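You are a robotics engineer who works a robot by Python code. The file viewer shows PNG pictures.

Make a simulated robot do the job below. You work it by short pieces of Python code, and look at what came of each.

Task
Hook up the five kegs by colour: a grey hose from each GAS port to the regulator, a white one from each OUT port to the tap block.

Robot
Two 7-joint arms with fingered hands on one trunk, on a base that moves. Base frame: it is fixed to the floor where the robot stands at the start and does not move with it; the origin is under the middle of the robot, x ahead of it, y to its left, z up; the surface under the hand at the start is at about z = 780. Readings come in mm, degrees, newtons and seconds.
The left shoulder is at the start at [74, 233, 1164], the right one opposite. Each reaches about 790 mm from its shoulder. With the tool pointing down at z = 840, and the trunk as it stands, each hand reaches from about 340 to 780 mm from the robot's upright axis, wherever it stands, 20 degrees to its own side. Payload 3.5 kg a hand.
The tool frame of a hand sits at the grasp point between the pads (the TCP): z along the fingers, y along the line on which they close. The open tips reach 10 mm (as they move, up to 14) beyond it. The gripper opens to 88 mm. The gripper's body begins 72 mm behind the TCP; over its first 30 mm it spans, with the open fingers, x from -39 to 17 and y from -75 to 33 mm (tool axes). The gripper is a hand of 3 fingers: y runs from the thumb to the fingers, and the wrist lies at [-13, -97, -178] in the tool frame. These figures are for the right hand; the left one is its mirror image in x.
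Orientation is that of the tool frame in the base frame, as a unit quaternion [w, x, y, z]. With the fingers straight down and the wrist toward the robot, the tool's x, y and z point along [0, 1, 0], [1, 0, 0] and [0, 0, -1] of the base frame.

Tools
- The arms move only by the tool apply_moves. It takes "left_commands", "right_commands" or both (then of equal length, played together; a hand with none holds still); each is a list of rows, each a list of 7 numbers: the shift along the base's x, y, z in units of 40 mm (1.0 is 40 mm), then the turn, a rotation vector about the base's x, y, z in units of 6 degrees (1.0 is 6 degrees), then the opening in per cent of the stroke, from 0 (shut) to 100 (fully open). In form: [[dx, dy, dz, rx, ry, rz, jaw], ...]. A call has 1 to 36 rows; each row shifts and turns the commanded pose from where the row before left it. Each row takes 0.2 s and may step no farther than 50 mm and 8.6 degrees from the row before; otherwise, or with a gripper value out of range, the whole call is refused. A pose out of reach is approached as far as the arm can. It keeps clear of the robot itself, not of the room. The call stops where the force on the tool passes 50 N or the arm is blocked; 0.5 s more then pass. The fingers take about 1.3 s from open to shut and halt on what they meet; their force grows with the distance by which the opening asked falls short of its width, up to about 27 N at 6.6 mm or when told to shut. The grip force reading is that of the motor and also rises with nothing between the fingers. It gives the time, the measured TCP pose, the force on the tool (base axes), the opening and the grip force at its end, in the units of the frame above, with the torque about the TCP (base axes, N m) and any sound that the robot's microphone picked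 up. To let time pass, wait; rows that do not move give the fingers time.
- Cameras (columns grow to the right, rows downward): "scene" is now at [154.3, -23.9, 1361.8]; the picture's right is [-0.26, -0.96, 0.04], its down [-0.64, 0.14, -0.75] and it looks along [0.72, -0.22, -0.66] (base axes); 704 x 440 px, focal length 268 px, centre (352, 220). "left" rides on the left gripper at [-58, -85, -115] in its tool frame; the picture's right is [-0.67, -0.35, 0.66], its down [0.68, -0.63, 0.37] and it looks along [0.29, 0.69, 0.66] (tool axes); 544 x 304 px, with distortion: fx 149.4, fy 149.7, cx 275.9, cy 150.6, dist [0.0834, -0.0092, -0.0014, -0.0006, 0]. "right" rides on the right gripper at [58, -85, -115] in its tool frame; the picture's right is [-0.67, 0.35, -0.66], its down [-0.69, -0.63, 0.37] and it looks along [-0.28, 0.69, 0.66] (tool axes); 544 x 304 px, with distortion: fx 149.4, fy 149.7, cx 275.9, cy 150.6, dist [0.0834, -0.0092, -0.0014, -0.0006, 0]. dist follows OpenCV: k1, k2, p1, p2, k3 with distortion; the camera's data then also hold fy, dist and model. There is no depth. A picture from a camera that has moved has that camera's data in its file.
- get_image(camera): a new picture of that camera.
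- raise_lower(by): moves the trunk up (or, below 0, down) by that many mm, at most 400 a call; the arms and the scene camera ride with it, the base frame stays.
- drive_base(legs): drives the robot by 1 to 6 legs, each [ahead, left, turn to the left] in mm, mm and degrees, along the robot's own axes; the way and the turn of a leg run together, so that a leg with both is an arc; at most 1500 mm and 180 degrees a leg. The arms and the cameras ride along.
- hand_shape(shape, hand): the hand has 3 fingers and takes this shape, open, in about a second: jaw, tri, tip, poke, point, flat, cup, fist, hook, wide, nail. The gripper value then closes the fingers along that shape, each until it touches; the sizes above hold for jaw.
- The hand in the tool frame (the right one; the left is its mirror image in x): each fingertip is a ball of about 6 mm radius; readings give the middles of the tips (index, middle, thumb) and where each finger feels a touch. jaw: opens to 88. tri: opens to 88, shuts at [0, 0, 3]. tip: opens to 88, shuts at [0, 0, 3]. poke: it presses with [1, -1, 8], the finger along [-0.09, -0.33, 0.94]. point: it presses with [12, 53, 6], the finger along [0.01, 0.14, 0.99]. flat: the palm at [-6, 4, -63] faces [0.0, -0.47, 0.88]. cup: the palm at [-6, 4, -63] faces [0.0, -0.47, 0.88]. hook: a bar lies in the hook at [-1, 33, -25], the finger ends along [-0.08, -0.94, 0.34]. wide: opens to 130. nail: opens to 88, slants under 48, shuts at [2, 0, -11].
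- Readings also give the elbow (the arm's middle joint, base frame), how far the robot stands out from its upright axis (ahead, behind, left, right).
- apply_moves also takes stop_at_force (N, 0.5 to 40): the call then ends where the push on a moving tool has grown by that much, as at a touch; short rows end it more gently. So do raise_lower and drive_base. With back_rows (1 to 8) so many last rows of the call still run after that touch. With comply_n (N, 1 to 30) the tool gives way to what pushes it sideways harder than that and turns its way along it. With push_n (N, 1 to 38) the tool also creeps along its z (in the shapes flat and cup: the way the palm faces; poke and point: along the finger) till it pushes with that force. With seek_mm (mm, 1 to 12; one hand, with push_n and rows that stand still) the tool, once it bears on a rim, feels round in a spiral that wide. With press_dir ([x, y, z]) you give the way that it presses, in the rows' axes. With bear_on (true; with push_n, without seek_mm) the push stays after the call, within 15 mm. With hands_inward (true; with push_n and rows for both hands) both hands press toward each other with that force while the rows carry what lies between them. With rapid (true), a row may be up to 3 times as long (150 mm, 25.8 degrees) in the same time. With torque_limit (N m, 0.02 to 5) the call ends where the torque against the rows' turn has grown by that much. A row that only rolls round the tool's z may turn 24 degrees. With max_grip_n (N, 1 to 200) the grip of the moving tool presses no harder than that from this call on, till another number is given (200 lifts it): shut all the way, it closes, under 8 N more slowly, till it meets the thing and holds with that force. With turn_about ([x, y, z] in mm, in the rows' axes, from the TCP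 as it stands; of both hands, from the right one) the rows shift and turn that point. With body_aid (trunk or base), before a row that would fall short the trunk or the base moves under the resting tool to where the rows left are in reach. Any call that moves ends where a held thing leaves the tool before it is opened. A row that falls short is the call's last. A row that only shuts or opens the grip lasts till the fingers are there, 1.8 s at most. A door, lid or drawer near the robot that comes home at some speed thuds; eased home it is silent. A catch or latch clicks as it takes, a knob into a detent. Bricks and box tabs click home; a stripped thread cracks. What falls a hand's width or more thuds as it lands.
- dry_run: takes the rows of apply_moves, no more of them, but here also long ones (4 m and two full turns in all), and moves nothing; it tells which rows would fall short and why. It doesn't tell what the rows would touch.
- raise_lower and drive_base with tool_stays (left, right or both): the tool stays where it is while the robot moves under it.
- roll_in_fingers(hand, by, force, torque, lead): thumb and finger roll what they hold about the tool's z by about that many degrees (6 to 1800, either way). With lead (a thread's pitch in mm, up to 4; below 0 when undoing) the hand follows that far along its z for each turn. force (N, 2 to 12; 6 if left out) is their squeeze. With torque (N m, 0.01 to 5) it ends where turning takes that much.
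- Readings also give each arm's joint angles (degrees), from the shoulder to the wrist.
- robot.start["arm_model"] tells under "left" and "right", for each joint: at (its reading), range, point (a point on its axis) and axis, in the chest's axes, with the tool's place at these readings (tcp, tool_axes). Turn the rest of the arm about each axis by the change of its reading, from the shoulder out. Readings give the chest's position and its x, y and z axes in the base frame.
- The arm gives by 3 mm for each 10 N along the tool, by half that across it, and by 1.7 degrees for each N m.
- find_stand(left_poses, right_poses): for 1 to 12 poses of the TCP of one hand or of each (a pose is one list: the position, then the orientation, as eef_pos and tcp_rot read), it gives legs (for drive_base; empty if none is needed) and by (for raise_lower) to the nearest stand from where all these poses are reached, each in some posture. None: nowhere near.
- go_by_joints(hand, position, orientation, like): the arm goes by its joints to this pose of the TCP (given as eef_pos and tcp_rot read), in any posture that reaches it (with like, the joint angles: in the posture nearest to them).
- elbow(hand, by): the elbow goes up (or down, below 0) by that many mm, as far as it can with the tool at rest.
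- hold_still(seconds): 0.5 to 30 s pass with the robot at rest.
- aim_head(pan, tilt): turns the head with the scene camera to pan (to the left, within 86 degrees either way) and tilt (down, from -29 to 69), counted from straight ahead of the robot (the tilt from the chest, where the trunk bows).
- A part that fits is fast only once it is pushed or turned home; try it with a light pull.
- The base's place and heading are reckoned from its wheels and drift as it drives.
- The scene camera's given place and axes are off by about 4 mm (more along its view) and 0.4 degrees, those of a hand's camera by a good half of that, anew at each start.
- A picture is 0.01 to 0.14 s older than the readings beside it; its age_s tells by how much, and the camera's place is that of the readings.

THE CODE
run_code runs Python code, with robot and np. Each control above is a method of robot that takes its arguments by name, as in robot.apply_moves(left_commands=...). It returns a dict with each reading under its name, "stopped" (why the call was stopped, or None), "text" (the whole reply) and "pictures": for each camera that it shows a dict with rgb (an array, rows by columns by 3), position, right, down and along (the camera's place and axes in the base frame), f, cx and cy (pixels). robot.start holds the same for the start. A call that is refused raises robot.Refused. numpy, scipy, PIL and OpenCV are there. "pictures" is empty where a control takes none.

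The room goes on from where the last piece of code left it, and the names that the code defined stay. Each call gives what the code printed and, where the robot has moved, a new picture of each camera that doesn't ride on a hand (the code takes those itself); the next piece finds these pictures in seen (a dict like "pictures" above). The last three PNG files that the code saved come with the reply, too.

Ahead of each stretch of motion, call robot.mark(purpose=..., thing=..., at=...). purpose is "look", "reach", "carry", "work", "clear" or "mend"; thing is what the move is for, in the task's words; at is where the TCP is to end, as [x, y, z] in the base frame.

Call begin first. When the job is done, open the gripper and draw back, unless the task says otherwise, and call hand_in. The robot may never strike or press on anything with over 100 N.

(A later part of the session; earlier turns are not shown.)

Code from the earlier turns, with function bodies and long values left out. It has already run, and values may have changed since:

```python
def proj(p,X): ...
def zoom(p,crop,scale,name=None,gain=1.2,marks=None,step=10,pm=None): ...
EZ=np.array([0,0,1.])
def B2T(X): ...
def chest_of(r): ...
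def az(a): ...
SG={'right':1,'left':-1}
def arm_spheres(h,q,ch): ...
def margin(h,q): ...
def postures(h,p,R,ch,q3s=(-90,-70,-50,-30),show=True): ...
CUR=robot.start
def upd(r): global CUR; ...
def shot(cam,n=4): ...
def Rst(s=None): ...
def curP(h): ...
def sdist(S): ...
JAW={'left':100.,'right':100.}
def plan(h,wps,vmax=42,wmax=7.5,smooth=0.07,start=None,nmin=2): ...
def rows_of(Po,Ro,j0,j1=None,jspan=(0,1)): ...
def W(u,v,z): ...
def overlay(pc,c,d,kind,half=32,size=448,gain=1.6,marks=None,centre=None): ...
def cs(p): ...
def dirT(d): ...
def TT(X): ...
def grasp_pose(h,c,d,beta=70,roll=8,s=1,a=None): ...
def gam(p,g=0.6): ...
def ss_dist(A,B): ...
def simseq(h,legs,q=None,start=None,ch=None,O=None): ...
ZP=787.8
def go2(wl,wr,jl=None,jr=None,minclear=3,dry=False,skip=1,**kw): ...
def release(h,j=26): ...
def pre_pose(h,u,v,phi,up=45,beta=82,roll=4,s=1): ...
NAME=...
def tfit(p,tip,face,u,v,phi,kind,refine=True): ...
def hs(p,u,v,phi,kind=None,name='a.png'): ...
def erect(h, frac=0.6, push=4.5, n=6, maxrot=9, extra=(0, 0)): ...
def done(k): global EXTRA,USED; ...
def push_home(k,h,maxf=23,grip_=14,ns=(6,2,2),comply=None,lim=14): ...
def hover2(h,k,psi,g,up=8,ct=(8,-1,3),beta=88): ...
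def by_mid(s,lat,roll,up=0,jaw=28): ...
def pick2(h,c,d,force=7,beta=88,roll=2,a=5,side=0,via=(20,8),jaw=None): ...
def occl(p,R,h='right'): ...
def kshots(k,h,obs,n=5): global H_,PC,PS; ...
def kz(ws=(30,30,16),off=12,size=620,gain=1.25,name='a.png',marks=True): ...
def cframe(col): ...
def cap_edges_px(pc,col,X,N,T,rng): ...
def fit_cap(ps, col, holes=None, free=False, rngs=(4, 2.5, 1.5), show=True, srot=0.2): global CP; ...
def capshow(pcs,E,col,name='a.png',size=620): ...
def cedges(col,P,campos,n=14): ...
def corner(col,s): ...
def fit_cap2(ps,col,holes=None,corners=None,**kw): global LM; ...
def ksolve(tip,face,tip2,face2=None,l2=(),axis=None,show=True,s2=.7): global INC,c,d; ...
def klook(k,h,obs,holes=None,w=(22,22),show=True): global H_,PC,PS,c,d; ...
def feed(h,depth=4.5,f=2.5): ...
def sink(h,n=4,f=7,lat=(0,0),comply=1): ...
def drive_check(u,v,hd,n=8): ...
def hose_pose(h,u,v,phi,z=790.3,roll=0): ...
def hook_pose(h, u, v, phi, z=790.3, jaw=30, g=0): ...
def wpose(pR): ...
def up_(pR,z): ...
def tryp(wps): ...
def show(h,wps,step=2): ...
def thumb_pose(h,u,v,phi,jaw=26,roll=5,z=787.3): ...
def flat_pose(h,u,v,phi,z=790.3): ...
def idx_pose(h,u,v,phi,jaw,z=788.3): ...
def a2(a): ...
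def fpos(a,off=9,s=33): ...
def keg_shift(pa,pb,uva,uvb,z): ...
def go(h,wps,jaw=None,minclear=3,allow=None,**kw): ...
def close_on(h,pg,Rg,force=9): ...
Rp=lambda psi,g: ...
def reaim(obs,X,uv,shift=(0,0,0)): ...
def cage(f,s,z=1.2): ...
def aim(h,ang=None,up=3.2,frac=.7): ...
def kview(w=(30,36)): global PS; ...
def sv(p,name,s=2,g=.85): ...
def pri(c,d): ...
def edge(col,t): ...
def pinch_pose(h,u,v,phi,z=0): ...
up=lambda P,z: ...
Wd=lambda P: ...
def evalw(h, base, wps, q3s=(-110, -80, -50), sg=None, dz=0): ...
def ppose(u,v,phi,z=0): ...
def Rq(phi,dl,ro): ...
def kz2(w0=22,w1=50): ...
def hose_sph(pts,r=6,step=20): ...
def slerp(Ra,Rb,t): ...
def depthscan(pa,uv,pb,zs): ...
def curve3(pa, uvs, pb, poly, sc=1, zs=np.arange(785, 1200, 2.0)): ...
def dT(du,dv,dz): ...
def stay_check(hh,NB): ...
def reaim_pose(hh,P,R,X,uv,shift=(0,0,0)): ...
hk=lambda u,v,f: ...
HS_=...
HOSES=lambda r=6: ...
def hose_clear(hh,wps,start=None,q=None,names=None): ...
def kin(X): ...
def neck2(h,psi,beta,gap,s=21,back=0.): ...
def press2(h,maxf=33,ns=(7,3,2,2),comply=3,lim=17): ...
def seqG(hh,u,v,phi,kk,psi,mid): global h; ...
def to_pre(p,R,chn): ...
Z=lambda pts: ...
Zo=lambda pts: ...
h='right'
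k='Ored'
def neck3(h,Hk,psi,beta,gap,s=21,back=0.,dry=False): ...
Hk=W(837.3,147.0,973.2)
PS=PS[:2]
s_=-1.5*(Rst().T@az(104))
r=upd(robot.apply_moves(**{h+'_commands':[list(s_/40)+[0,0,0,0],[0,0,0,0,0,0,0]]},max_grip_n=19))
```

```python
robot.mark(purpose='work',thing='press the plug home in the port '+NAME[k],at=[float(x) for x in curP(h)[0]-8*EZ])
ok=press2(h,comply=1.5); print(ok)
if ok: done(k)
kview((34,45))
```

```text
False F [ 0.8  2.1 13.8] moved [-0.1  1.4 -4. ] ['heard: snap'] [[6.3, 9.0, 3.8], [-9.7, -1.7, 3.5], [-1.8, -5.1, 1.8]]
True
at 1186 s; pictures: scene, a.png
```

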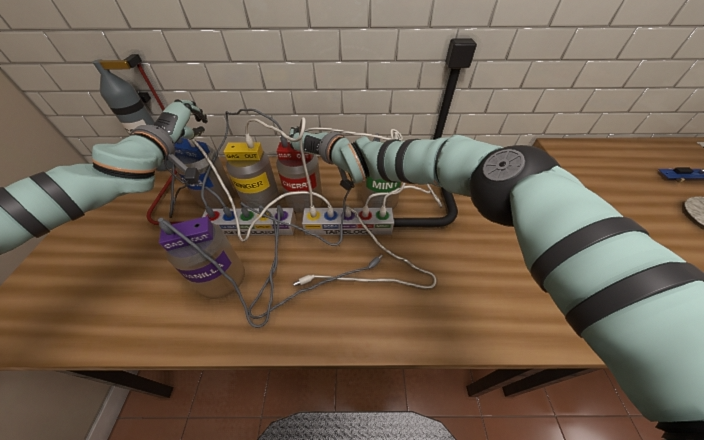

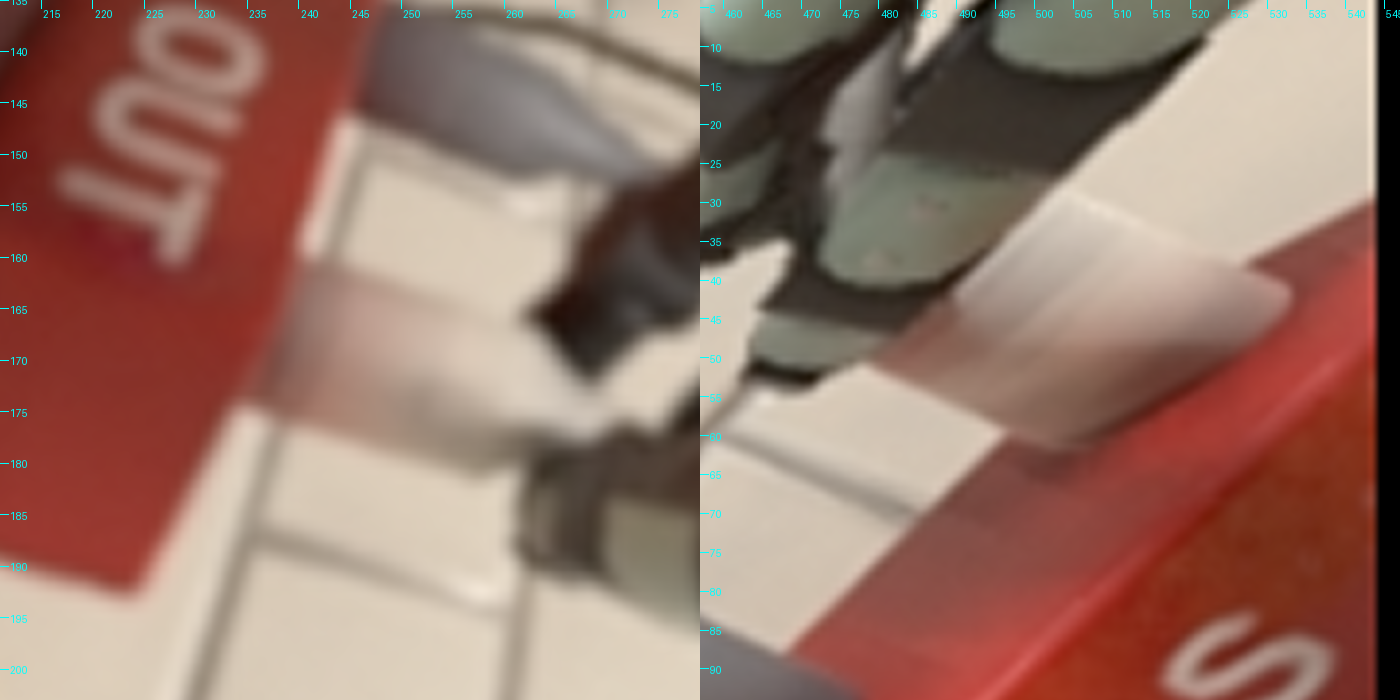

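```python
ch=chest_of(CUR)
h='left'
for phi in(-50,-62):
    print('pick',phi); postures(h,*pre_pose(h,612,-27,phi,up=0,beta=88,roll=2),ch,q3s=(-95,-80,-65,-50))
for base in [(118,150,0),(118,230,0),(118,310,0),(118,390,0)]:
    print(base)
    for psi in(-15,0,15):
        h='left'; hv=hover2(h,'Gyellow',psi,81,ct=(4,-1.5,3),up=9)
        print('  G2',psi,evalw(h,base,[(hv[0]+dT(-40,0,30),Rp(psi,74)),hv,(hv[0]-26*EZ,Rp(psi,86))],q3s=(-100,-70,-40))[:1])
    for psi in(10,30):
        print('  W1',psi,evalw('right',base,seqG('right',565,138,117,'Opurple',psi,[(565,138,840),(550,160,930),(545,240,1020)]))[:1])
h='right'
```

```text
pick -50
    [  85.    6.  -95.   70. -166.  109.  -84.] m-1 elbow [ 461.  177. 1081.] clear 21 table 2
    [  85.    6.  -95.   70.   85. -109.  166.] m5 elbow [ 461.  177. 1081.] clear 21 table 2
    [ 74.   5. -80.  70. 171. 121. -99.] m-7 elbow [ 445.  190. 1032.] clear 21 table 2
    [  74.    5.  -80.   70.   74. -121.  164.] m8 elbow [ 445.  190. 1032.] clear 21 table 2
    [  63.    2.  -65.   69.  148.  129. -116.] m16 elbow [417. 189. 987.] clear 21 table 2
    [  63.    2.  -65.   69.   60. -129.  157.] m15 elbow [417. 189. 987.] clear 21 table 2
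    [  53.   -5.  -50.   69.  126.  130. -129.] m17 elbow [379. 172. 950.] clear 21 table 2
    [  53.   -5.  -50.   69.   40. -130.  144.] m17 elbow [379. 172. 950.] clear 21 table 2
pick -62
    [  85.   10.  -95.   77. -168.  103.  -88.] m-4 elbow [ 467.  200. 1081.] clear 21 table 2
    [  85.   10.  -95.   77.   76. -103.  157.] m15 elbow [ 467.  200. 1081.] clear 21 table 2
    [  73.    9.  -80.   77.  171.  114. -104.] m-6 elbow [ 448.  214. 1028.] clear 21 table 2
    [  73.    9.  -80.   77.   66. -114.  151.] m20 elbow [ 448.  214. 1028.] clear 21 table 2
    [  61.    5.  -65.   76.  150.  121. -120.] m14 elbow [416. 212. 978.] clear 21 table 2
    [  61.    5.  -65.   76.   53. -121.  142.] m28 elbow [416. 212. 978.] clear 21 table 2
    [  50.   -2.  -50.   76.  131.  121. -135.] m21 elbow [373. 192. 938.] clear 21 table 2
    [  50.   -2.  -50.   76.   34. -121.  128.] m21 elbow [373. 192. 938.] clear 21 table 2
(118, 150, 0)
  G2 -15 [(61, [76, 66, -70, 83, -23, 22, 17], [61, 49, -51, 65, -24, 32, -11], (6, 'yellow', 1))]
  G2 0 [(50, [76, 66, -70, 94, 41, -9, -27], [60, 51, -53, 78, 23, 3, -41], (4, 'yellow', 1))]
  G2 15 [(45, [58, 52, -40, 99, 36, -43, -23], [50, 39, -35, 84, 8, -23, -30], (-13, 'purple', 11))]
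  W1 10 [(15, [95, 38, -110, 114, 43, -60, 119], [135, 6, -125, 110, 20, -80, 95], (8, 'post1', 0))]
  W1 30 [(13, [68, 41, -80, 114, 49, -75, 95], [115, 25, -113, 109, -21, -52, 74], (18, 'post1', 0))]
(118, 230, 0)
  G2 -15 [(58, [79, 57, -70, 86, -47, 13, 47], [60, 38, -43, 68, -50, 25, 9], (6, 'yellow', 1))]
  G2 0 [(51, [61, 44, -40, 93, 54, -35, -49], [57, 37, -43, 78, 41, -10, -66], (4, 'yellow', 1))]
  G2 15 [(47, [61, 38, -40, 97, 30, -53, -19], [54, 29, -38, 81, 0, -30, -23], (-11, 'purple', 11))]
  W1 10 [(6, [40, 45, -50, 120, 51, -81, 68], [77, 35, -79, 124, 7, -68, 22], (8, 'post1', 0))]
  W1 30 [(5, [90, 54, -110, 120, 36, -54, 111], [124, 32, -130, 120, -29, -64, 93], (18, 'post1', 0))]
(118, 310, 0)
  G2 -15 [(50, [82, 47, -70, 83, -97, 11, 97], [62, 27, -40, 65, -71, 21, 26], (6, 'yellow', 1))]
  G2 0 [(53, [82, 44, -70, 90, 26, -30, -4], [66, 30, -55, 73, -7, -15, -10], (4, 'yellow', 1))]
  G2 15 [(52, [83, 38, -70, 91, 23, -54, 14], [74, 29, -69, 75, -10, -43, 20], (0, 'purple', 8))]
  W1 10 [(2, [61, 70, -80, 123, 44, -51, 79], [17, -7, -20, 131, 44, -73, -82], (8, 'post1', 0))]
  W1 30 [(2, [86, 68, -110, 123, 30, -43, 100], [129, 38, -145, 126, -39, -73, 106], (19, 'post1', 0))]
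(118, 390, 0)
  G2 -15 [(48, [85, 34, -70, 76, 61, -14, -50], [81, 25, -75, 57, 52, 11, -66], (6, 'yellow', 1))]
  G2 0 [(47, [105, 33, -100, 81, 8, -32, 42], [87, 24, -87, 64, -28, -29, 47], (4, 'yellow', 1))]
  G2 15 [(40, [107, 26, -100, 79, 26, -53, 43], [96, 17, -101, 61, 1, -51, 51], (0, 'purple', 8))]
  W1 10 []
  W1 30 [(2, [82, 81, -110, 120, 28, -28, 86], [57, 73, -62, 129, -46, -2, 37], (18, 'post1', 0))]
at 1186 s; pictures: none, as the robot has not moved
```

```python
h='left'; ch=chest_of(CUR)
def armclear(hh,q,ch):
    S,Ps=arm_spheres(hh,q,ch); return sdist(S[4:]),TT(Ps[3]).round(0)
for psi in(-25,-15,-5):
    hv=hover2(h,'Gyellow',psi,81,ct=(4,-1.5,3),up=9); lo=(hv[0]-26*EZ,Rp(psi,86)); print('psi',psi)
    for q in postures(h,*lo,ch,q3s=(-110,-90,-70,-50),show=False):
        S=np.vstack([arm_spheres(h,q,ch)[0]]); print('   ',q.round(0),'m%d'%margin(h,q),armclear(h,q,ch),{n:round(ss_dist(S,hose_sph(v,r=3,step=10))) for n,v in HS_.items() if n in('W4','G4','G5','W5','G1')})
h='right'
```

```text
psi -25
psi -15
    [  82.   54. -110.   40.   29.   70.  -48.] m37 ((28, 'yellow', 1), array([ 437.,  420., 1136.])) {'W4': 13, 'G1': 52, 'G4': 22, 'G5': 20, 'W5': 32}
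    [  82.   54. -110.   40. -113.  -70.  171.] m1 ((28, 'yellow', 1), array([ 437.,  420., 1136.])) {'W4': 13, 'G1': 52, 'G4': 22, 'G5': 20, 'W5': 32}
    [ 75.  55. -90.  41.  12.  65. -41.] m38 ((28, 'yellow', 1), array([ 427.,  430., 1117.])) {'W4': 13, 'G1': 50, 'G4': 22, 'G5': 20, 'W5': 32}
    [  75.   55.  -90.   41. -133.  -65.  175.] m-2 ((28, 'yellow', 1), array([ 427.,  430., 1117.])) {'W4': 14, 'G1': 50, 'G4': 22, 'G5': 20, 'W5': 32}
    [ 68.  54. -70.  40.  -7.  62. -33.] m38 ((28, 'yellow', 1), array([ 420.,  433., 1096.])) {'W4': 13, 'G1': 47, 'G4': 22, 'G5': 20, 'W5': 32}
    [  68.   54.  -70.   40. -154.  -62. -179.] m-6 ((28, 'yellow', 1), array([ 420.,  433., 1096.])) {'W4': 14, 'G1': 47, 'G4': 22, 'G5': 20, 'W5': 32}
    [ 62.  51. -50.  40. -29.  63. -25.] m38 ((28, 'yellow', 1), array([ 414.,  430., 1073.])) {'W4': 14, 'G1': 42, 'G4': 22, 'G5': 20, 'W5': 32}
    [  63.   51.  -50.   40. -175.  -63. -171.] m-10 ((28, 'yellow', 1), array([ 414.,  430., 1073.])) {'W4': 13, 'G1': 42, 'G4': 22, 'G5': 20, 'W5': 32}
psi -5
    [  84.   60. -110.   58.   48.   51.  -57.] m37 ((25, 'yellow', 1), array([ 423.,  442., 1159.])) {'W4': 19, 'G1': 49, 'G4': 26, 'G5': 28, 'W5': 27}
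    [  84.   60. -110.   58. -105.  -52.  150.] m21 ((25, 'yellow', 1), array([ 423.,  442., 1159.])) {'W4': 19, 'G1': 49, 'G4': 26, 'G5': 28, 'W5': 27}
    [ 75.  61. -90.  58.  31.  44. -48.] m55 ((25, 'yellow', 1), array([ 410.,  455., 1132.])) {'W4': 19, 'G1': 46, 'G4': 26, 'G5': 28, 'W5': 27}
    [  75.   61.  -90.   58. -126.  -44.  155.] m16 ((25, 'yellow', 1), array([ 410.,  455., 1132.])) {'W4': 19, 'G1': 46, 'G4': 26, 'G5': 28, 'W5': 27}
    [ 66.  60. -70.  58.  10.  39. -35.] m55 ((25, 'yellow', 1), array([ 399.,  460., 1102.])) {'W4': 19, 'G1': 41, 'G4': 26, 'G5': 28, 'W5': 27}
    [  66.   60.  -70.   58. -149.  -39.  165.] m6 ((25, 'yellow', 1), array([ 399.,  460., 1102.])) {'W4': 19, 'G1': 41, 'G4': 26, 'G5': 28, 'W5': 27}
    [ 57.  56. -50.  57. -16.  38. -20.] m55 ((22, 'post1', 8), array([ 390.,  457., 1069.])) {'W4': 19, 'G1': 34, 'G4': 26, 'G5': 28, 'W5': 27}
    [  57.   56.  -50.   57. -176.  -38.  180.] m-12 ((22, 'post1', 8), array([ 390.,  457., 1069.])) {'W4': 19, 'G1': 34, 'G4': 26, 'G5': 28, 'W5': 27}
at 1186 s; pictures: none, as the robot has not moved
```

```python
h='right'; pr,Rr=curP('right'); F_=Rst().T@az(16)
wr=[(pr-42*F_+12*EZ,Rr),(W(700,50,1040),Rp(22,68)),(W(600,-150,1060),Rp(20,66)),(W(590,-300,1060),Rp(15,70))]
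h='left'; pl,Rl=curP('left'); pre=pre_pose(h,612,-27,-58,up=26,beta=88,roll=2); g0=pre_pose(h,612,-27,-58,up=0,beta=88,roll=2)
wl=[(W(690,310,1105),slerp(Rl,pre[1],.15)),(W(585,170,1070),slerp(Rl,pre[1],.45)),(W(590,10,930),slerp(Rl,pre[1],.85)),(W(610,-25,850),pre[1]),pre]
psi=-8; hv=hover2(h,'Gyellow',psi,81,ct=(4,-1.5,3),up=9)
wc=[(W(603,-12,850),Rq(-60,5,15)),(W(595,70,970),Rq(-72,15,45)),(W(635,210,1075),Rq(-88,35,64)),(W(745,310,1075),Rq(-96,60,73)),(hv[0]+dT(-22,0,20),Rq(-98,74,77)),hv]
simseq(h,[('reach',wl+[g0]),('carry',wc),('press',[(hv[0]-26*EZ,Rp(psi,86))])])
show('left',wl+[g0]+wc,3); hose_clear('left',wl); hose_clear('right',wr)
go2(wl,wr,dry=True,vmax=36,skip=2)
```

```text
reach 18 {'qend': array([ 110.,   -2., -128.,   74.,   99.,  -72.,  161.]), 'err': 0.02, 'marg': 2, 'clear': (5, 'other arm', -1)}
carry 22 {'qend': array([ 101.,   54., -142.,   57.,  -85.,  -65.,  161.]), 'err': 1.409, 'marg': 2, 'clear': (17, 'post15', 0)}
press 3 {'qend': array([  94.,   53., -138.,   53.,  -81.,  -69.,  155.]), 'err': 0.0, 'marg': 6, 'clear': (4, 'yellow', 1)}
0 [ 796.  352. 1060.] [ 59.  74. -55.  94.  -6. -29.  99.] 0.0 (42, 'post1', 8) elbow [ 344.  512. 1132.]
3 [ 718.  319. 1092.] [ 63.  85. -57. 118.  19. -52. 100.] 0.0 (92, 'post1', 7) elbow [ 312.  530. 1179.]
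6 [ 632.  233. 1086.] [ 70.  76. -56. 138.  49. -99. 116.] 0.0 (125, 'purple', 2) elbow [ 358.  504. 1169.]
9 [ 587.  133. 1037.] [  77.   48.  -63.  135.   85. -150.  158.] 0.0 (102, 'post1', 16) elbow [ 449.  396. 1124.]
12 [590.  40. 955.] [ 153.   -1. -143.  111.   93.  -45.  170.] 0.0 (156, 'post3', 0) elbow [ 348.   72. 1362.]
15 [608. -20. 849.] [ 132.   -9. -142.   83.  114.  -50.  155.] 0.0 (75, 'tap', 0) elbow [ 403.   62. 1261.]
18 [603.  -3. 860.] [ 136.  -18. -145.   84.  116.  -61.  160.] 0.0 (82, 'table', 2) elbow [ 373.   27. 1250.]
21 [597.  47. 936.] [ 152.  -21. -145.  102.  106.  -66.  170.] 0.04 (147, 'post3', 0) elbow [ 320.    5. 1290.]
24 [ 609.  118. 1006.] [ 149.    1. -145.  119.   83.  -87.  170.] 0.16 (183, 'red', 0) elbow [ 369.   87. 1354.]
27 [ 639.  205. 1066.] [ 125.   49. -143.  135.   33. -126.  158.] 0.0 (110, 'purple', 3) elbow [ 433.  351. 1318.]
30 [ 714.  281. 1074.] [ 119.   69. -145.  116.  -21.  -83.  129.] 0.0 (4, 'purple', 9) elbow [ 386.  446. 1292.]
33 [ 805.  323. 1042.] [ 108.   60. -145.   82.  -51.  -70.  140.] 0.0 (14, 'post1', 8) elbow [ 423.  425. 1249.]
36 [ 837.  326. 1018.] [ 102.   54. -145.   59.  -79.  -66.  159.] 0.0 (18, 'post15', 0) elbow [ 443.  405. 1218.]
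37 [ 839.  326. 1016.] [ 102.   53. -145.   57.  -82.  -66.  161.] 0.0 (17, 'post15', 0) elbow [ 445.  403. 1215.]
left {'W4': (75, 0), 'G2': (193, 0), 'G1': (51, 0), 'G4': (71, 0), 'G5': (127, 0), 'W5': (51, 9), 'W3': (90, 17), 'W2': (75, 17), 'G3': (61, 17), 'W1': (21, 17)}
right {'W4': (72, 0), 'G2': (174, 0), 'G1': (157, 0), 'G4': (30, 0), 'G5': (236, 0), 'W5': (-13, 2), 'W3': (119, 0), 'W2': (73, 0), 'G3': (47, 0), 'W1': (76, 0)}
20 rows (43, 'post17', 0, 'right', 2) 0.032 [ 126.  -13. -145.   77.  116.  -50.  153.] [ 129.  109. -145.  116. -146.  -37.  170.]
at 1186 s; pictures: scene
```

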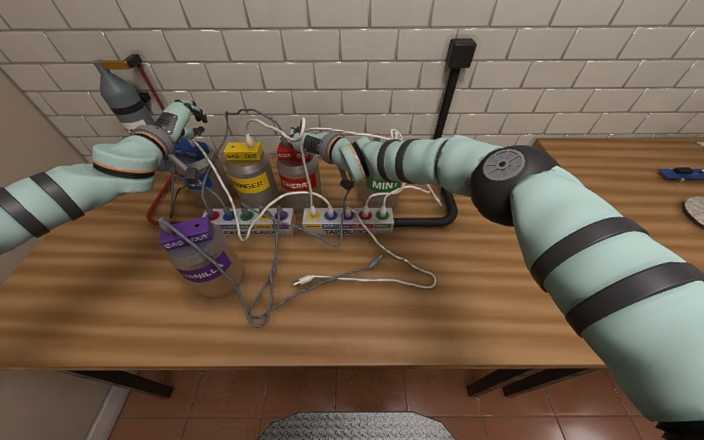

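```python
h='right'; wr=[(pr-42*F_+12*EZ,Rr),(W(705,45,1035),Rp(12,68)),(W(625,-110,1030),Rq(100,40,55)),(W(620,-270,1030),Rq(100,25,48))]
show('right',wr,2)
h='left'; print('cur dip/roll',dirT(Rl[:,0]*SG[h]),dirT(Rl[:,2]))
wl=[(W(690,310,1105),slerp(Rl,Rq(-110,25,62),.4)),(W(590,170,1060),Rq(-110,22,60)),(W(595,20,925),Rq(-82,6,24)),(W(610,-23,845),Rq(-62,0,4)),pre]
wc=[(W(603,-12,850),Rq(-68,5,18)),(W(597,70,970),Rq(-94,15,50)),(W(640,210,1075),Rq(-103,35,70)),(W(750,310,1085),Rq(-100,58,76)),(hv[0]+dT(-22,0,22),Rq(-98,74,78)),hv]
simseq(h,[('reach',wl+[g0]),('carry',wc),('press',[(hv[0]-26*EZ,Rp(psi,86))])])
show('left',wl+[g0]+wc,2)
```

```text
0 [ 836.  146. 1010.] [ 100.   13. -113.   44.  -66.  -27.  133.] 0.0 (16, 'post17', 0) elbow [ 481. -153. 1157.]
2 [ 793.  125. 1021.] [ 103.   25. -110.   69.  -43.  -30.  104.] 0.0 (55, 'red', 0) elbow [ 487. -207. 1196.]
4 [ 732.   71. 1031.] [ 114.   38. -119.   94.  -28.  -33.   91.] 0.0 (119, 'red', 0) elbow [ 470. -257. 1266.]
6 [ 689.   14. 1034.] [ 117.   47. -123.  112.  -15.  -48.   89.] 0.0 (135, 'green', 2) elbow [ 452. -299. 1288.]
8 [ 669.  -24. 1033.] [ 111.   52. -119.  121.   -5.  -66.   92.] 0.0 (150, 'green', 2) elbow [ 448. -332. 1265.]
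10 [ 650.  -62. 1032.] [ 103.   57. -114.  128.    2.  -84.   99.] 0.0 (167, 'green', 0) elbow [ 441. -362. 1235.]
12 [ 630. -105. 1030.] [  94.   61. -107.  134.    8.  -99.  108.] 0.0 (182, 'green', 0) elbow [ 428. -391. 1205.]
14 [ 623. -186. 1030.] [  93.   77. -110.  139.    2.  -90.  115.] 0.0 (199, 'table', 9) elbow [ 368. -449. 1220.]
16 [ 620. -259. 1030.] [  94.   92. -114.  137.  -10.  -71.  120.] 0.0 (213, 'table', 9) elbow [ 298. -486. 1238.]
17 [ 620. -270. 1030.] [  95.   95. -115.  137.  -12.  -67.  120.] 0.0 (215, 'table', 9) elbow [ 287. -490. 1240.]
cur dip/roll (-97.6, -8.6) (-0.6, -38.6)
reach 21 {'qend': array([  40.,  -15.,  -32.,   73.,    7., -116.,  113.]), 'err': 0.0, 'marg': 2, 'clear': (21, 'table', 2)}
carry 23 {'qend': array([  83.,   63.,  -98.,   57., -130.,  -46.,  169.]), 'err': 0.0, 'marg': 3, 'clear': (0, 'purple', 9)}
press 3 {'qend': array([  76.,   60.,  -93.,   54., -126.,  -50.,  161.]), 'err': 0.0, 'marg': 6, 'clear': (4, 'yellow', 1)}
0 [ 796.  352. 1060.] [ 59.  74. -55.  94.  -6. -29.  99.] 0.0 (42, 'post1', 8) elbow [ 344.  512. 1132.]
2 [ 753.  335. 1078.] [ 55.  81. -52. 107.  -7. -34. 101.] 0.0 (49, 'post1', 8) elbow [ 316.  528. 1145.]
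4 [ 684.  295. 1097.] [ 49.  88. -48. 124.  -9. -43. 104.] 0.0 (75, 'post1', 7) elbow [ 283.  543. 1164.]
6 [ 634.  232. 1080.] [ 46.  83. -50. 136. -11. -55. 101.] 0.0 (95, 'purple', 6) elbow [ 292.  539. 1139.]
8 [ 595.  165. 1052.] [ 38.  64. -45. 142.  -5. -67.  82.] 0.0 (120, 'purple', 6) elbow [ 313.  505. 1042.]
10 [ 592.  116. 1011.] [ 39.  41. -48. 138.   6. -93.  78.] 0.0 (112, 'purple', 13) elbow [346. 419. 962.]
12 [593.  74. 974.] [  38.   21.  -48.  128.    9. -111.   81.] 0.0 (80, 'table', 16) elbow [349. 326. 916.]
14 [595.  33. 935.] [  37.    5.  -45.  114.    9. -121.   87.] 0.0 (68, 'table', 16) elbow [336. 243. 899.]
16 [600.   4. 896.] [  37.   -7.  -40.  100.    7. -124.   95.] 0.0 (75, 'table', 16) elbow [323. 185. 902.]
18 [608. -17. 852.] [  39.  -15.  -32.   85.    7. -123.  103.] 0.0 (77, 'tap', 0) elbow [319. 146. 915.]
20 [608. -19. 820.] [  38.  -14.  -37.   80.    3. -119.  108.] 0.0 (46, 'table', 2) elbow [317. 151. 911.]
22 [603.  -3. 862.] [  37.   -7.  -45.   92.   -0. -121.  102.] 0.0 (75, 'table', 16) elbow [319. 183. 901.]
24 [600.  23. 901.] [  37.    5.  -52.  106.   -1. -117.   95.] 0.0 (67, 'table', 16) elbow [333. 242. 898.]
26 [599.  50. 940.] [  40.   19.  -57.  119.   -3. -111.   91.] 0.0 (78, 'table', 16) elbow [352. 309. 915.]
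28 [603.  88. 982.] [  44.   36.  -61.  129.   -5. -100.   88.] 0.0 (93, 'purple', 14) elbow [369. 388. 961.]
30 [ 622.  151. 1030.] [ 49.  59. -62. 134. -13. -81.  89.] 0.0 (99, 'purple', 12) elbow [ 358.  476. 1047.]
32 [ 652.  216. 1071.] [ 52.  78. -62. 130. -31. -57.  97.] 0.0 (66, 'purple', 8) elbow [ 319.  525. 1124.]
34 [ 710.  273. 1081.] [ 55.  82. -63. 114. -54. -40. 105.] 0.0 (4, 'purple', 9) elbow [ 313.  530. 1145.]
36 [ 775.  314. 1066.] [ 60.  76. -66.  93. -87. -30. 122.] 0.0 (4, 'post1', 8) elbow [ 340.  514. 1136.]
38 [ 822.  325. 1033.] [  71.   69.  -80.   74. -114.  -34.  145.] 0.0 (29, 'post1', 11) elbow [ 382.  484. 1142.]
40 [ 837.  326. 1018.] [  81.   64.  -95.   60. -130.  -44.  166.] 0.0 (18, 'post15', 0) elbow [ 409.  458. 1161.]
41 [ 839.  326. 1016.] [  82.   63.  -97.   57. -131.  -46.  169.] 0.0 (17, 'post15', 0) elbow [ 414.  454. 1162.]
at 1186 s; pictures: none, as the robot has not moved
```

```python
h='right'; wr=[(pr-42*F_+12*EZ,Rr),(W(715,45,1035),Rp(12,68)),(W(655,-110,1040),Rq(100,40,55)),(W(655,-300,1035),Rq(100,25,50))]
h='left'; wl=[(W(700,305,1105),slerp(Rl,Rq(-110,25,62),.4)),(W(605,165,1055),Rq(-110,22,60)),(W(603,20,925),Rq(-82,6,24)),(W(610,-23,845),Rq(-62,0,4)),pre]
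hose_clear('left',wl); hose_clear('right',wr); go2(wl,wr,dry=True,vmax=34,skip=2)
robot.mark(purpose='clear',thing='let go of the cherry OUT plug',at=[float(x) for x in wr[0][0]])
release('right',27)
robot.mark(purpose='reach',thing='free plug of the ginger gas hose',at=[float(x) for x in g0[0]])
go2(wl,wr,jl=26,jr=8,vmax=34,skip=2,minclear=20)
k='Gyellow'; KIND='g'; p=shot('left',6); hs(p,612,-27,-50)
PE=[shot('scene',6),shot('right',5)]; zoom(gam(PE[0],.85),(180,70,500,350),4.5,step=20).save('b.png'); sv(PE[1],'c.png',2)
```

```text
left {'W4': (75, 0), 'G2': (133, 14), 'G1': (51, 0), 'G4': (71, 0), 'G5': (127, 0), 'W5': (57, 7), 'W3': (90, 20), 'W2': (75, 20), 'G3': (61, 20), 'W1': (21, 20)}
right {'W4': (72, 0), 'G2': (174, 0), 'G1': (157, 0), 'G4': (30, 0), 'G5': (236, 0), 'W5': (-12, 2), 'W3': (119, 0), 'W2': (73, 0), 'G3': (47, 0), 'W1': (76, 0)}
22 rows (42, 'arms', 16) 0 [  43.  -12.  -36.   77.   18. -124.  119.] [  98.   95. -118.  128.  -21.  -59.  126.] 
22 rows (43, 'arms', 16) 0 [  43.  -12.  -36.   77.   17. -125.  119.] [  98.   95. -118.  128.  -21.  -59.  126.] 
t 1192.7 stop=None | T [611.1 -27.1 817.4] F [-0.5 -0.1 -1.6] w 22.3 gf 0.0 q [  48   -6  -44   79   34 -131  131] || left joints allow a turn about the tool's z of: [180.0, -10.0] ; right joints allow a turn about the tool's z of: [160.0, -250.0]
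t 1192.7 stop=None | T [ 653.6 -299.2 1034.9] F [ 0.2  0.2 -0.1] w 7.3 gf 0.0 q [ 100   95 -119  129  -19  -60  125] || left joints allow a turn about the tool's z of: [180.0, -10.0] ; right joints allow a turn about the tool's z of: [160.0, -250.0]
at 1193 s; pictures: scene, a.png, b.png, c.png
```

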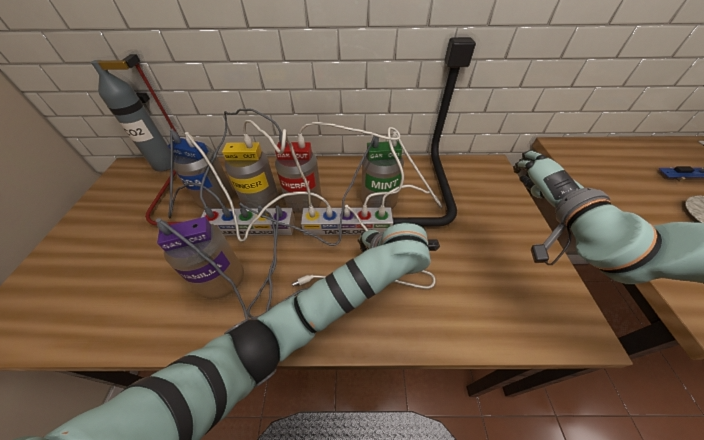

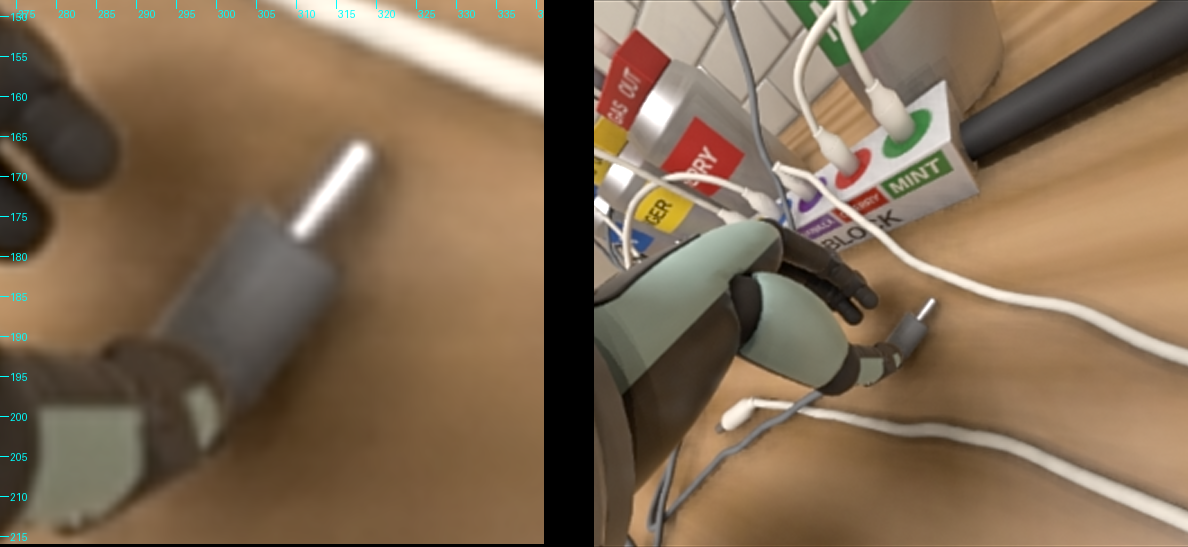

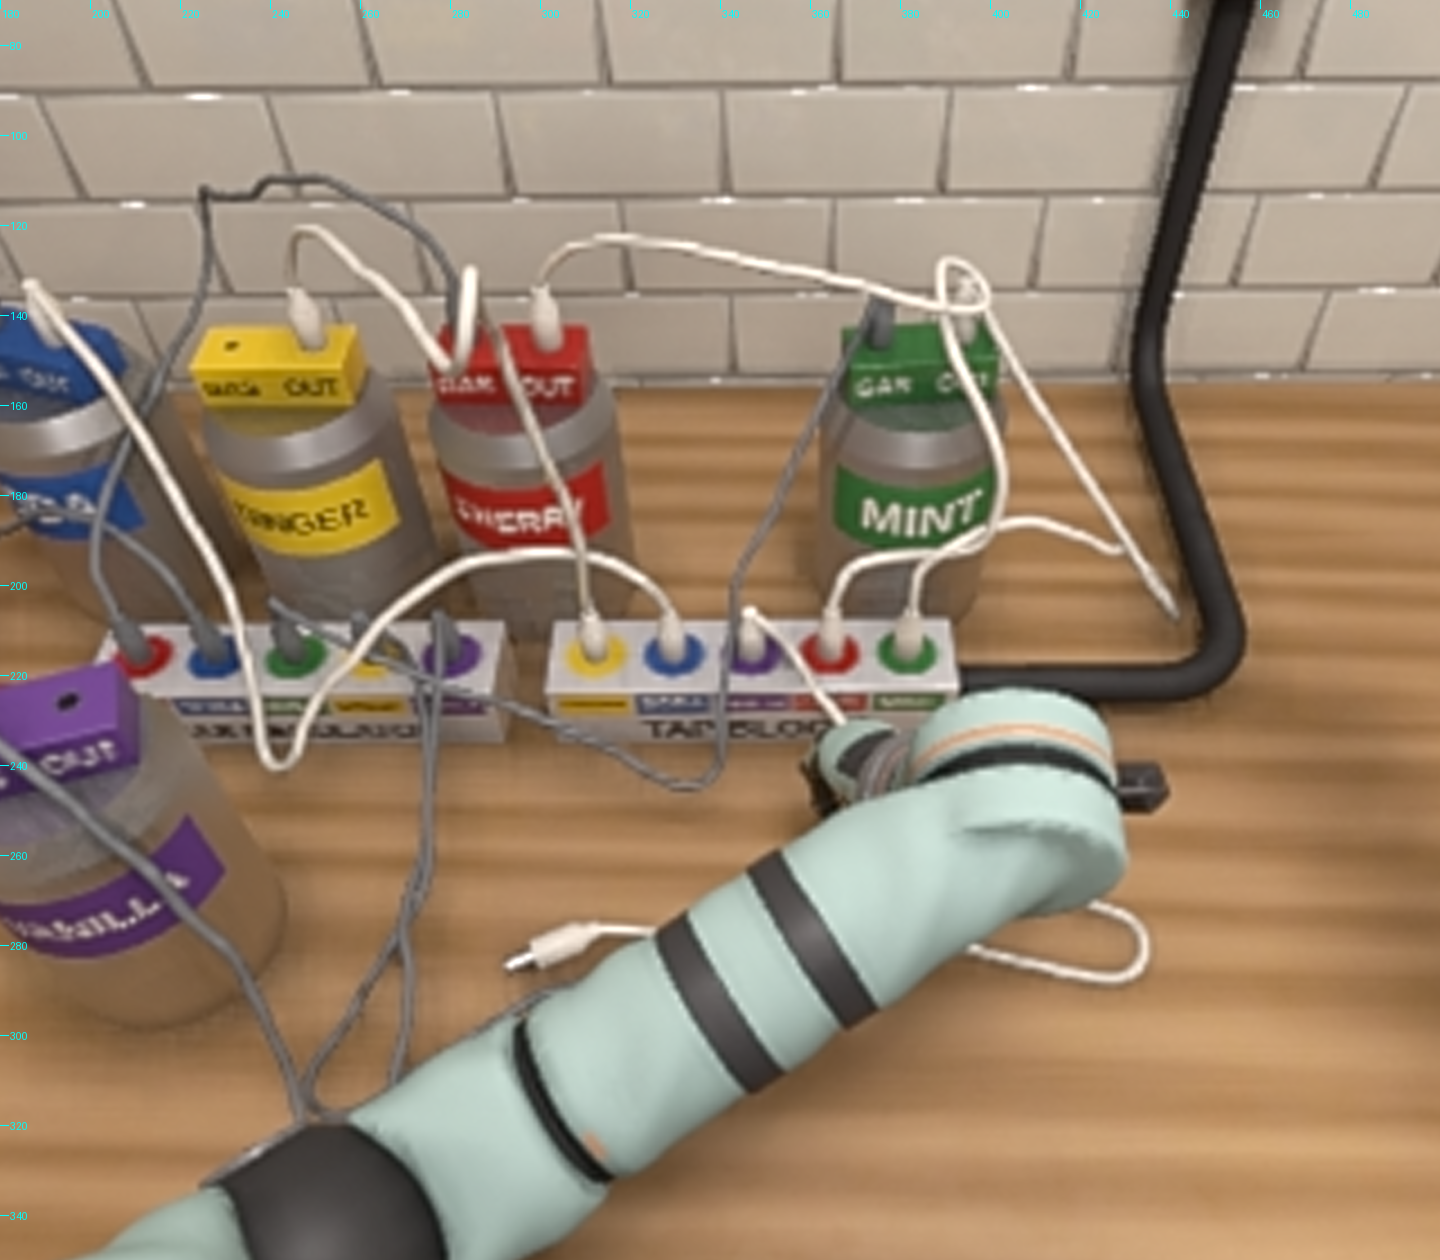

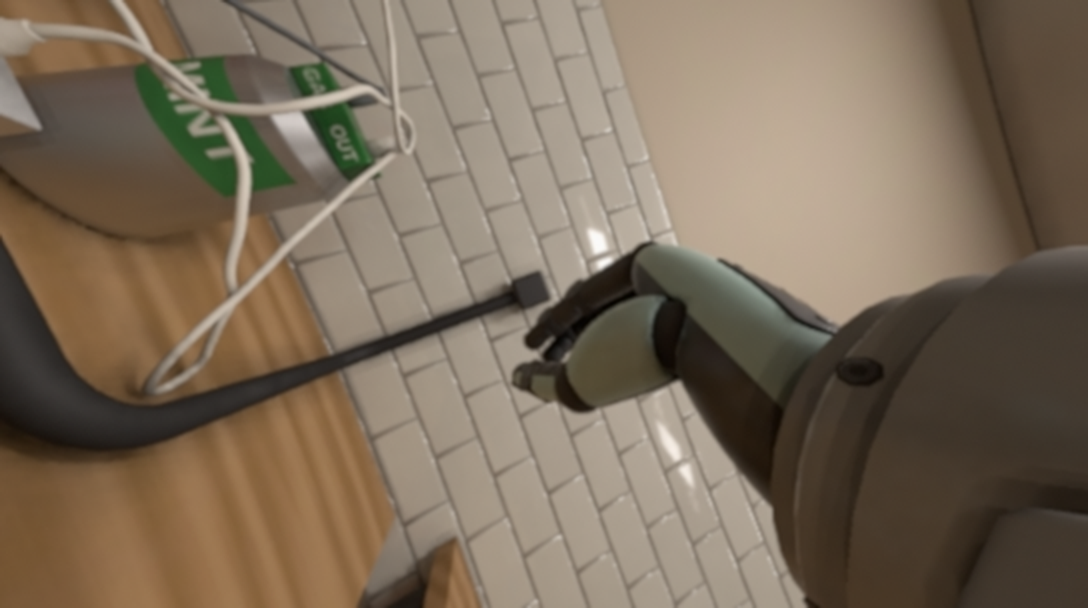

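```python
h='left'; c,d=tfit(p,(319.2,167),(310,178.5),612,-27,-50,'g',refine=False)
overlay(gam(cs(p),.8),c,d,'g',size=700,gain=1.3,half=30).save('a.png')
ch=chest_of(CUR)
for phi in(-40,-46,-52):
    print(phi); pg,Rg,_,_=grasp_pose(h,c,Rst().T@az(phi),beta=88,roll=2,a=5); simseq(h,[('pick',[(pg+15*EZ,Rg),(pg,Rg)])]); print(robot.dry_run(left_commands=rows_of(*plan(h,[(pg+15*EZ,Rg),(pg,Rg)]),26,26))['text'][:200])
```

```text
res [ 0.1 -0.1 -0.1  0.1]
[611.5 -27.8 787.8] (-45.3, -0.0)
-40
pick 5 {'qend': array([  49.,  -13.,  -38.,   64.,   28., -134.,  147.]), 'err': 0.0, 'marg': 9, 'clear': (21, 'table', 2)}
every row is in reach
left fingertips at the last pose, as now bent (base frame): [[578.0, -230.0, 789.0], [571.0, -218.0, 788.0], [545.0, -243.0, 787.0]]
-46
pick 4 {'qend': array([  48.,  -10.,  -42.,   68.,   30., -131.,  142.]), 'err': 0.0, 'marg': 12, 'clear': (21, 'table', 2)}
every row is in reach
left fingertips at the last pose, as now bent (base frame): [[579.0, -232.0, 789.0], [573.0, -219.0, 788.0], [545.0, -242.0, 787.0]]
-52
pick 3 {'qend': array([  48.,   -7.,  -45.,   72.,   31., -128.,  137.]), 'err': 0.0, 'marg': 15, 'clear': (21, 'table', 2)}
every row is in reach
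left fingertips at the last pose, as now bent (base frame): [[579.0, -234.0, 789.0], [575.0, -220.0, 788.0], [545.0, -240.0, 787.0]]
at 1193 s; pictures: scene, a.png
```

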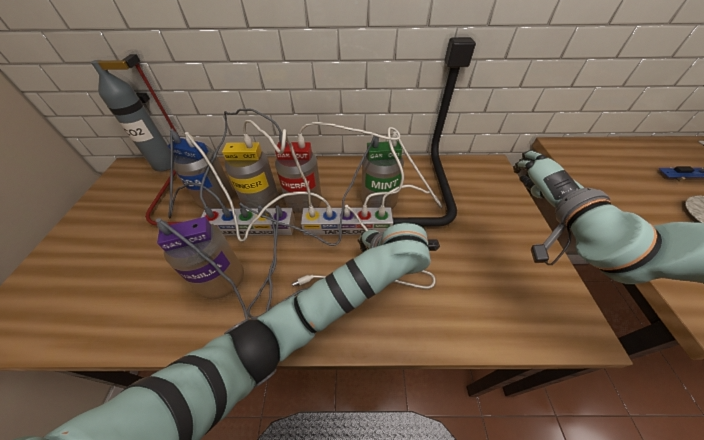

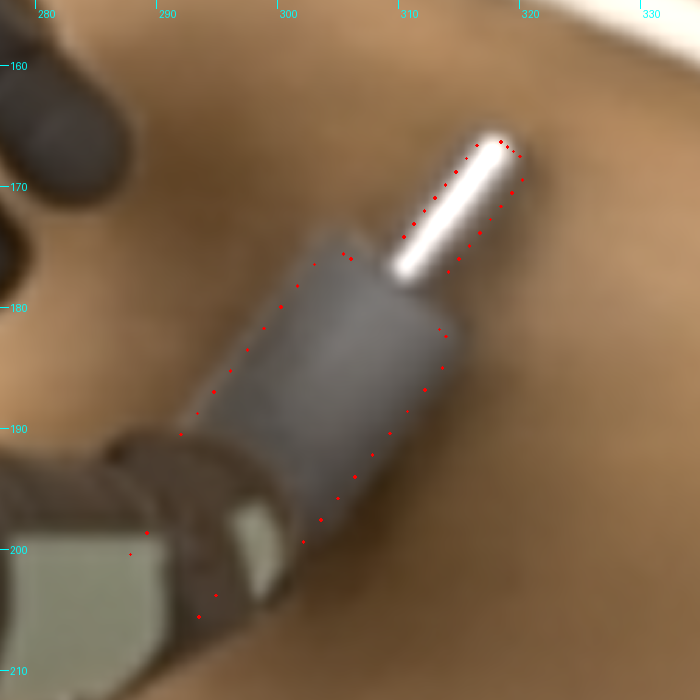

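```python
d=Rst().T@az(-48); c=W(611.8,-28.2,ZP)
pg,Rg=pick2(h,c,d,a=5,via=(15,7),force=9)
ft=np.array(CUR[h+'_fingertips']); print(ft[0,1]-ft[2,1],ft[1,1]-ft[2,1])
p=shot(h,6); hs(p,611.8,-28,-48)
```

```text
t 1193.8 stop=None | T [609.5 -24.9 797.9] F [ 0.4 -0.1 -0.2] w 22.3 gf 0.1 q [  52   -6  -48   71   40 -135  147] || left joints allow a turn about the tool's z of: [190.0, -10.0]
t 1195.4 stop=stopped in row 6 (left hand): the force on the tool changed by as much as was asked; the commanded pose now lies on the row's line, as far along as the tool got | T [611.6 -25.8 790.5] F [-0.6 -0.7  0.4] w 22.4 gf 0.0 q [  55   -3  -53   70   47 -134  151] || left joints allow a turn about the tool's z of: [110.0, -20.0] ; stopped in row 6 (left hand): the force on the tool changed by as much as was asked; the commanded pose now lies on the row's line, as far along as the tool got
off [ 1.53 -0.13  0.03]
t 1197.5 stop=None | T [611.1 -25.9 790. ] F [ 0.2 -0.   4.1] w 10.2 gf 9.4 q [  55   -3  -53   70   47 -134  151] || left_mean force: [-0.31, -0.22, 3.02] ; left_touch: [[-4.8, 7.7, 3.5], [7.1, 6.6, 3.1], [-1.6, -9.0, 4.6]] ; right_mean force: [0.27, 0.04, -0.05] ; left joints allow a turn about the tool's z of: [110.0, -20.0]
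off [ 1.06 -0.3  -0.47] [[-4.5, 11.7, 2.7], [8.9, 10.4, 3.3], [0.3, -10.3, 2.2]]
22.0 20.700000000000003
at 1198 s; pictures: scene, a.png
```

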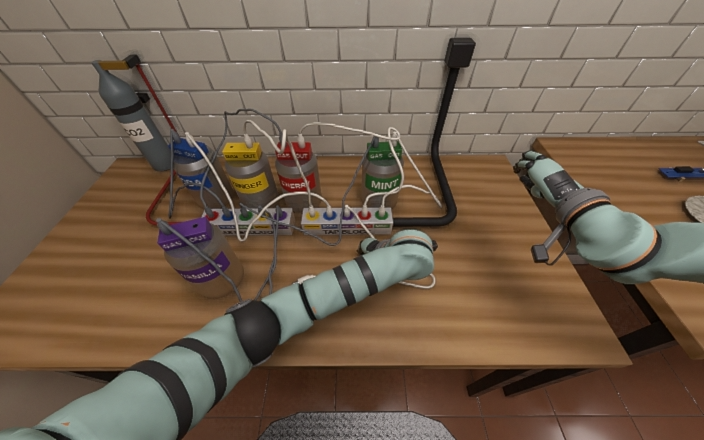

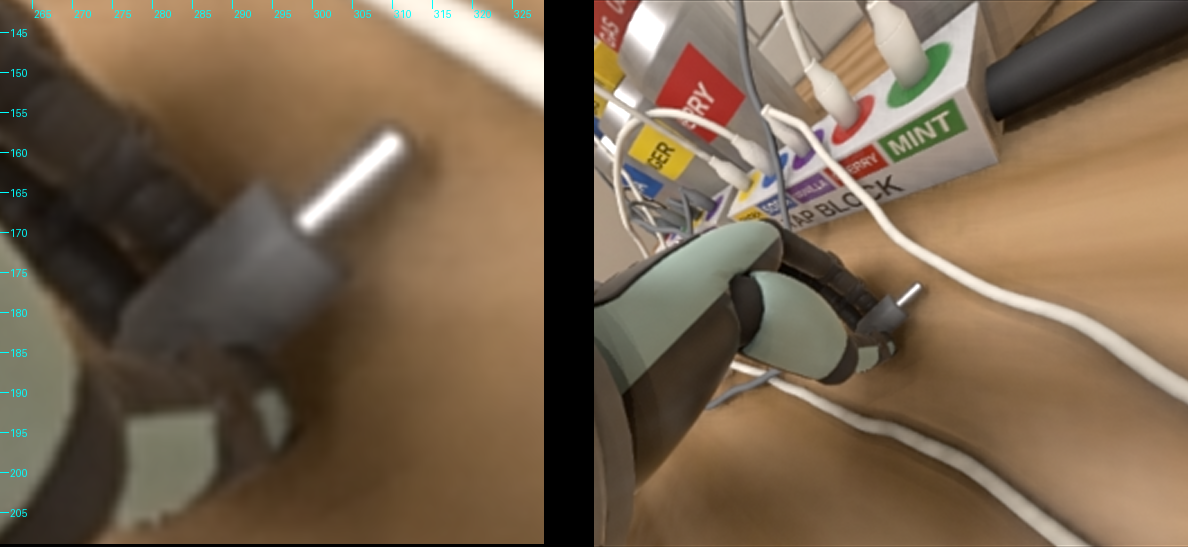

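```python
pa,pb=cs(PE[0]),cs(PE[1])
Z2=lambda pts:[(180+x/4.5,70+y/4.5) for x,y in pts]
XW=curve3(pa,Z2([(800,272),(900,298),(960,310),(985,290),(950,260),(945,320),(985,400),(1002,470),(990,535),(920,555),(850,565)]),pb,[(388,0),(395,80),(403,140),(410,150),(408,120),(385,97),(360,92),(280,108),(215,100),(150,60),(100,35),(40,33)],sc=2,zs=np.arange(860,1150,1.))
HS_['W2']=[(839,150,1012),(825,130,1045),(800,60,1045)]+[tuple(x) for x in XW]+[(735,-11,866)]
HS_['W5']=[(839,281,1012),(833,270,1041),(812,252,1060),(780,228,1070),(740,200,1077),(690,172,1083),(655,155,1092),(650,143,1110),(668,140,1125),(690,145,1095),(712,143,1050),(720,135,985),(730,127,930),(732,127,866)]
for X in HS_['W5']: print(proj(pa,W(*X))[0].round(0),end=' ')
HS_.pop('G2',None); h='left'; psi=-4; hv=hover2(h,'Gyellow',psi,81,ct=(4,-1.5,3),up=9)
wc=[(W(602,-12,850),Rq(-62,5,18)),(W(590,70,965),Rq(-92,15,48)),(W(605,215,1070),Rq(-102,36,58)),(W(740,315,1085),Rq(-99,60,62)),(hv[0]+dT(-24,0,24),Rq(-94,73,73)),hv]
print(); simseq(h,[('carry',wc),('press',[(hv[0]-26*EZ,Rp(psi,86))])]); show(h,wc,2); hose_clear(h,wc)
```

```text
(357.77777777777777, 130.44444444444446) [894.   9. 983.] 0.0
(380.0, 136.22222222222223) [ 830.  -44. 1006.] 0.0
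(393.33333333333337, 138.88888888888889) [ 805.  -72. 1015.] 0.1
(398.8888888888889, 134.44444444444446) [ 826.  -87. 1013.] 0.1
(391.1111111111111, 127.77777777777777) [ 859.  -72. 1011.] 0.1
(390.0, 141.11111111111111) [ 785.  -62. 1022.] 0.2
(398.8888888888889, 158.88888888888889) [764. -84. 989.] 0.1
(402.66666666666663, 174.44444444444446) [750. -95. 955.] 0.2
(400.0, 188.88888888888889) [740. -92. 918.] 0.3
(384.44444444444446, 193.33333333333331) [752. -58. 892.] 0.0
(368.8888888888889, 195.55555555555554) [776. -21. 861.] 0.1
[245. 133.] [245. 123.] [248. 120.] [255. 123.] [263. 131.] [271. 143.] [276. 150.] [280. 142.] [282. 128.] [285. 137.] [292. 151.] [301. 173.] [309. 189.] [312. 206.] 
carry 24 {'qend': array([ 104.,   55., -145.,   62.,  -78.,  -61.,  154.]), 'err': 0.0, 'marg': 2, 'clear': (0, 'purple', 9)}
press 3 {'qend': array([  97.,   53., -141.,   59.,  -74.,  -66.,  148.]), 'err': 0.0, 'marg': 3, 'clear': (4, 'yellow', 1)}
0 [611. -26. 790.] [  55.   -3.  -54.   69.   46. -132.  151.] 0.0 (20, 'table', 2) elbow [393. 176. 958.]
2 [608. -20. 814.] [  55.   -2.  -56.   75.   46. -139.  149.] 0.0 (41, 'table', 2) elbow [392. 182. 955.]
4 [602.  -7. 854.] [  54.    2.  -60.   86.   44. -147.  145.] 0.0 (75, 'table', 2) elbow [396. 203. 953.]
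6 [598.  17. 891.] [  56.   12.  -67.  102.   41. -148.  140.] 0.0 (75, 'purple', 16) elbow [412. 252. 964.]
8 [594.  43. 928.] [  62.   24.  -76.  116.   37. -143.  136.] 0.0 (46, 'purple', 16) elbow [ 435.  305. 1001.]
10 [592.  78. 968.] [  72.   38.  -87.  128.   30. -134.  133.] 0.0 (63, 'purple', 16) elbow [ 452.  359. 1067.]
12 [ 598.  143. 1018.] [  86.   58. -101.  139.   18. -118.  126.] 0.0 (128, 'purple', 12) elbow [ 434.  427. 1166.]
14 [ 614.  211. 1063.] [ 117.   71. -136.  141.    1.  -99.  130.] 0.0 (99, 'purple', 3) elbow [ 385.  449. 1288.]
16 [ 674.  266. 1078.] [ 124.   74. -145.  128.  -15.  -79.  123.] 0.0 (49, 'purple', 9) elbow [ 362.  459. 1307.]
18 [ 744.  310. 1076.] [ 120.   71. -145.  109.  -28.  -68.  122.] 0.0 (14, 'purple', 9) elbow [ 379.  450. 1298.]
20 [ 810.  325. 1042.] [ 110.   60. -145.   86.  -43.  -66.  131.] 0.0 (8, 'post1', 8) elbow [ 424.  418. 1258.]
22 [ 832.  326. 1024.] [ 106.   57. -145.   71.  -66.  -61.  145.] 0.0 (21, 'post15', 0) elbow [ 436.  410. 1238.]
24 [ 840.  326. 1016.] [ 104.   55. -145.   62.  -78.  -61.  154.] 0.0 (15, 'post15', 0) elbow [ 443.  404. 1226.]
left {'W4': (35, 24), 'G1': (12, 19), 'G4': (37, 22), 'G5': (60, 24), 'W5': (13, 24), 'W3': (99, 1), 'W2': (92, 0), 'G3': (50, 0), 'W1': (19, 0)}
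at 1198 s; pictures: none, as the robot has not moved
```

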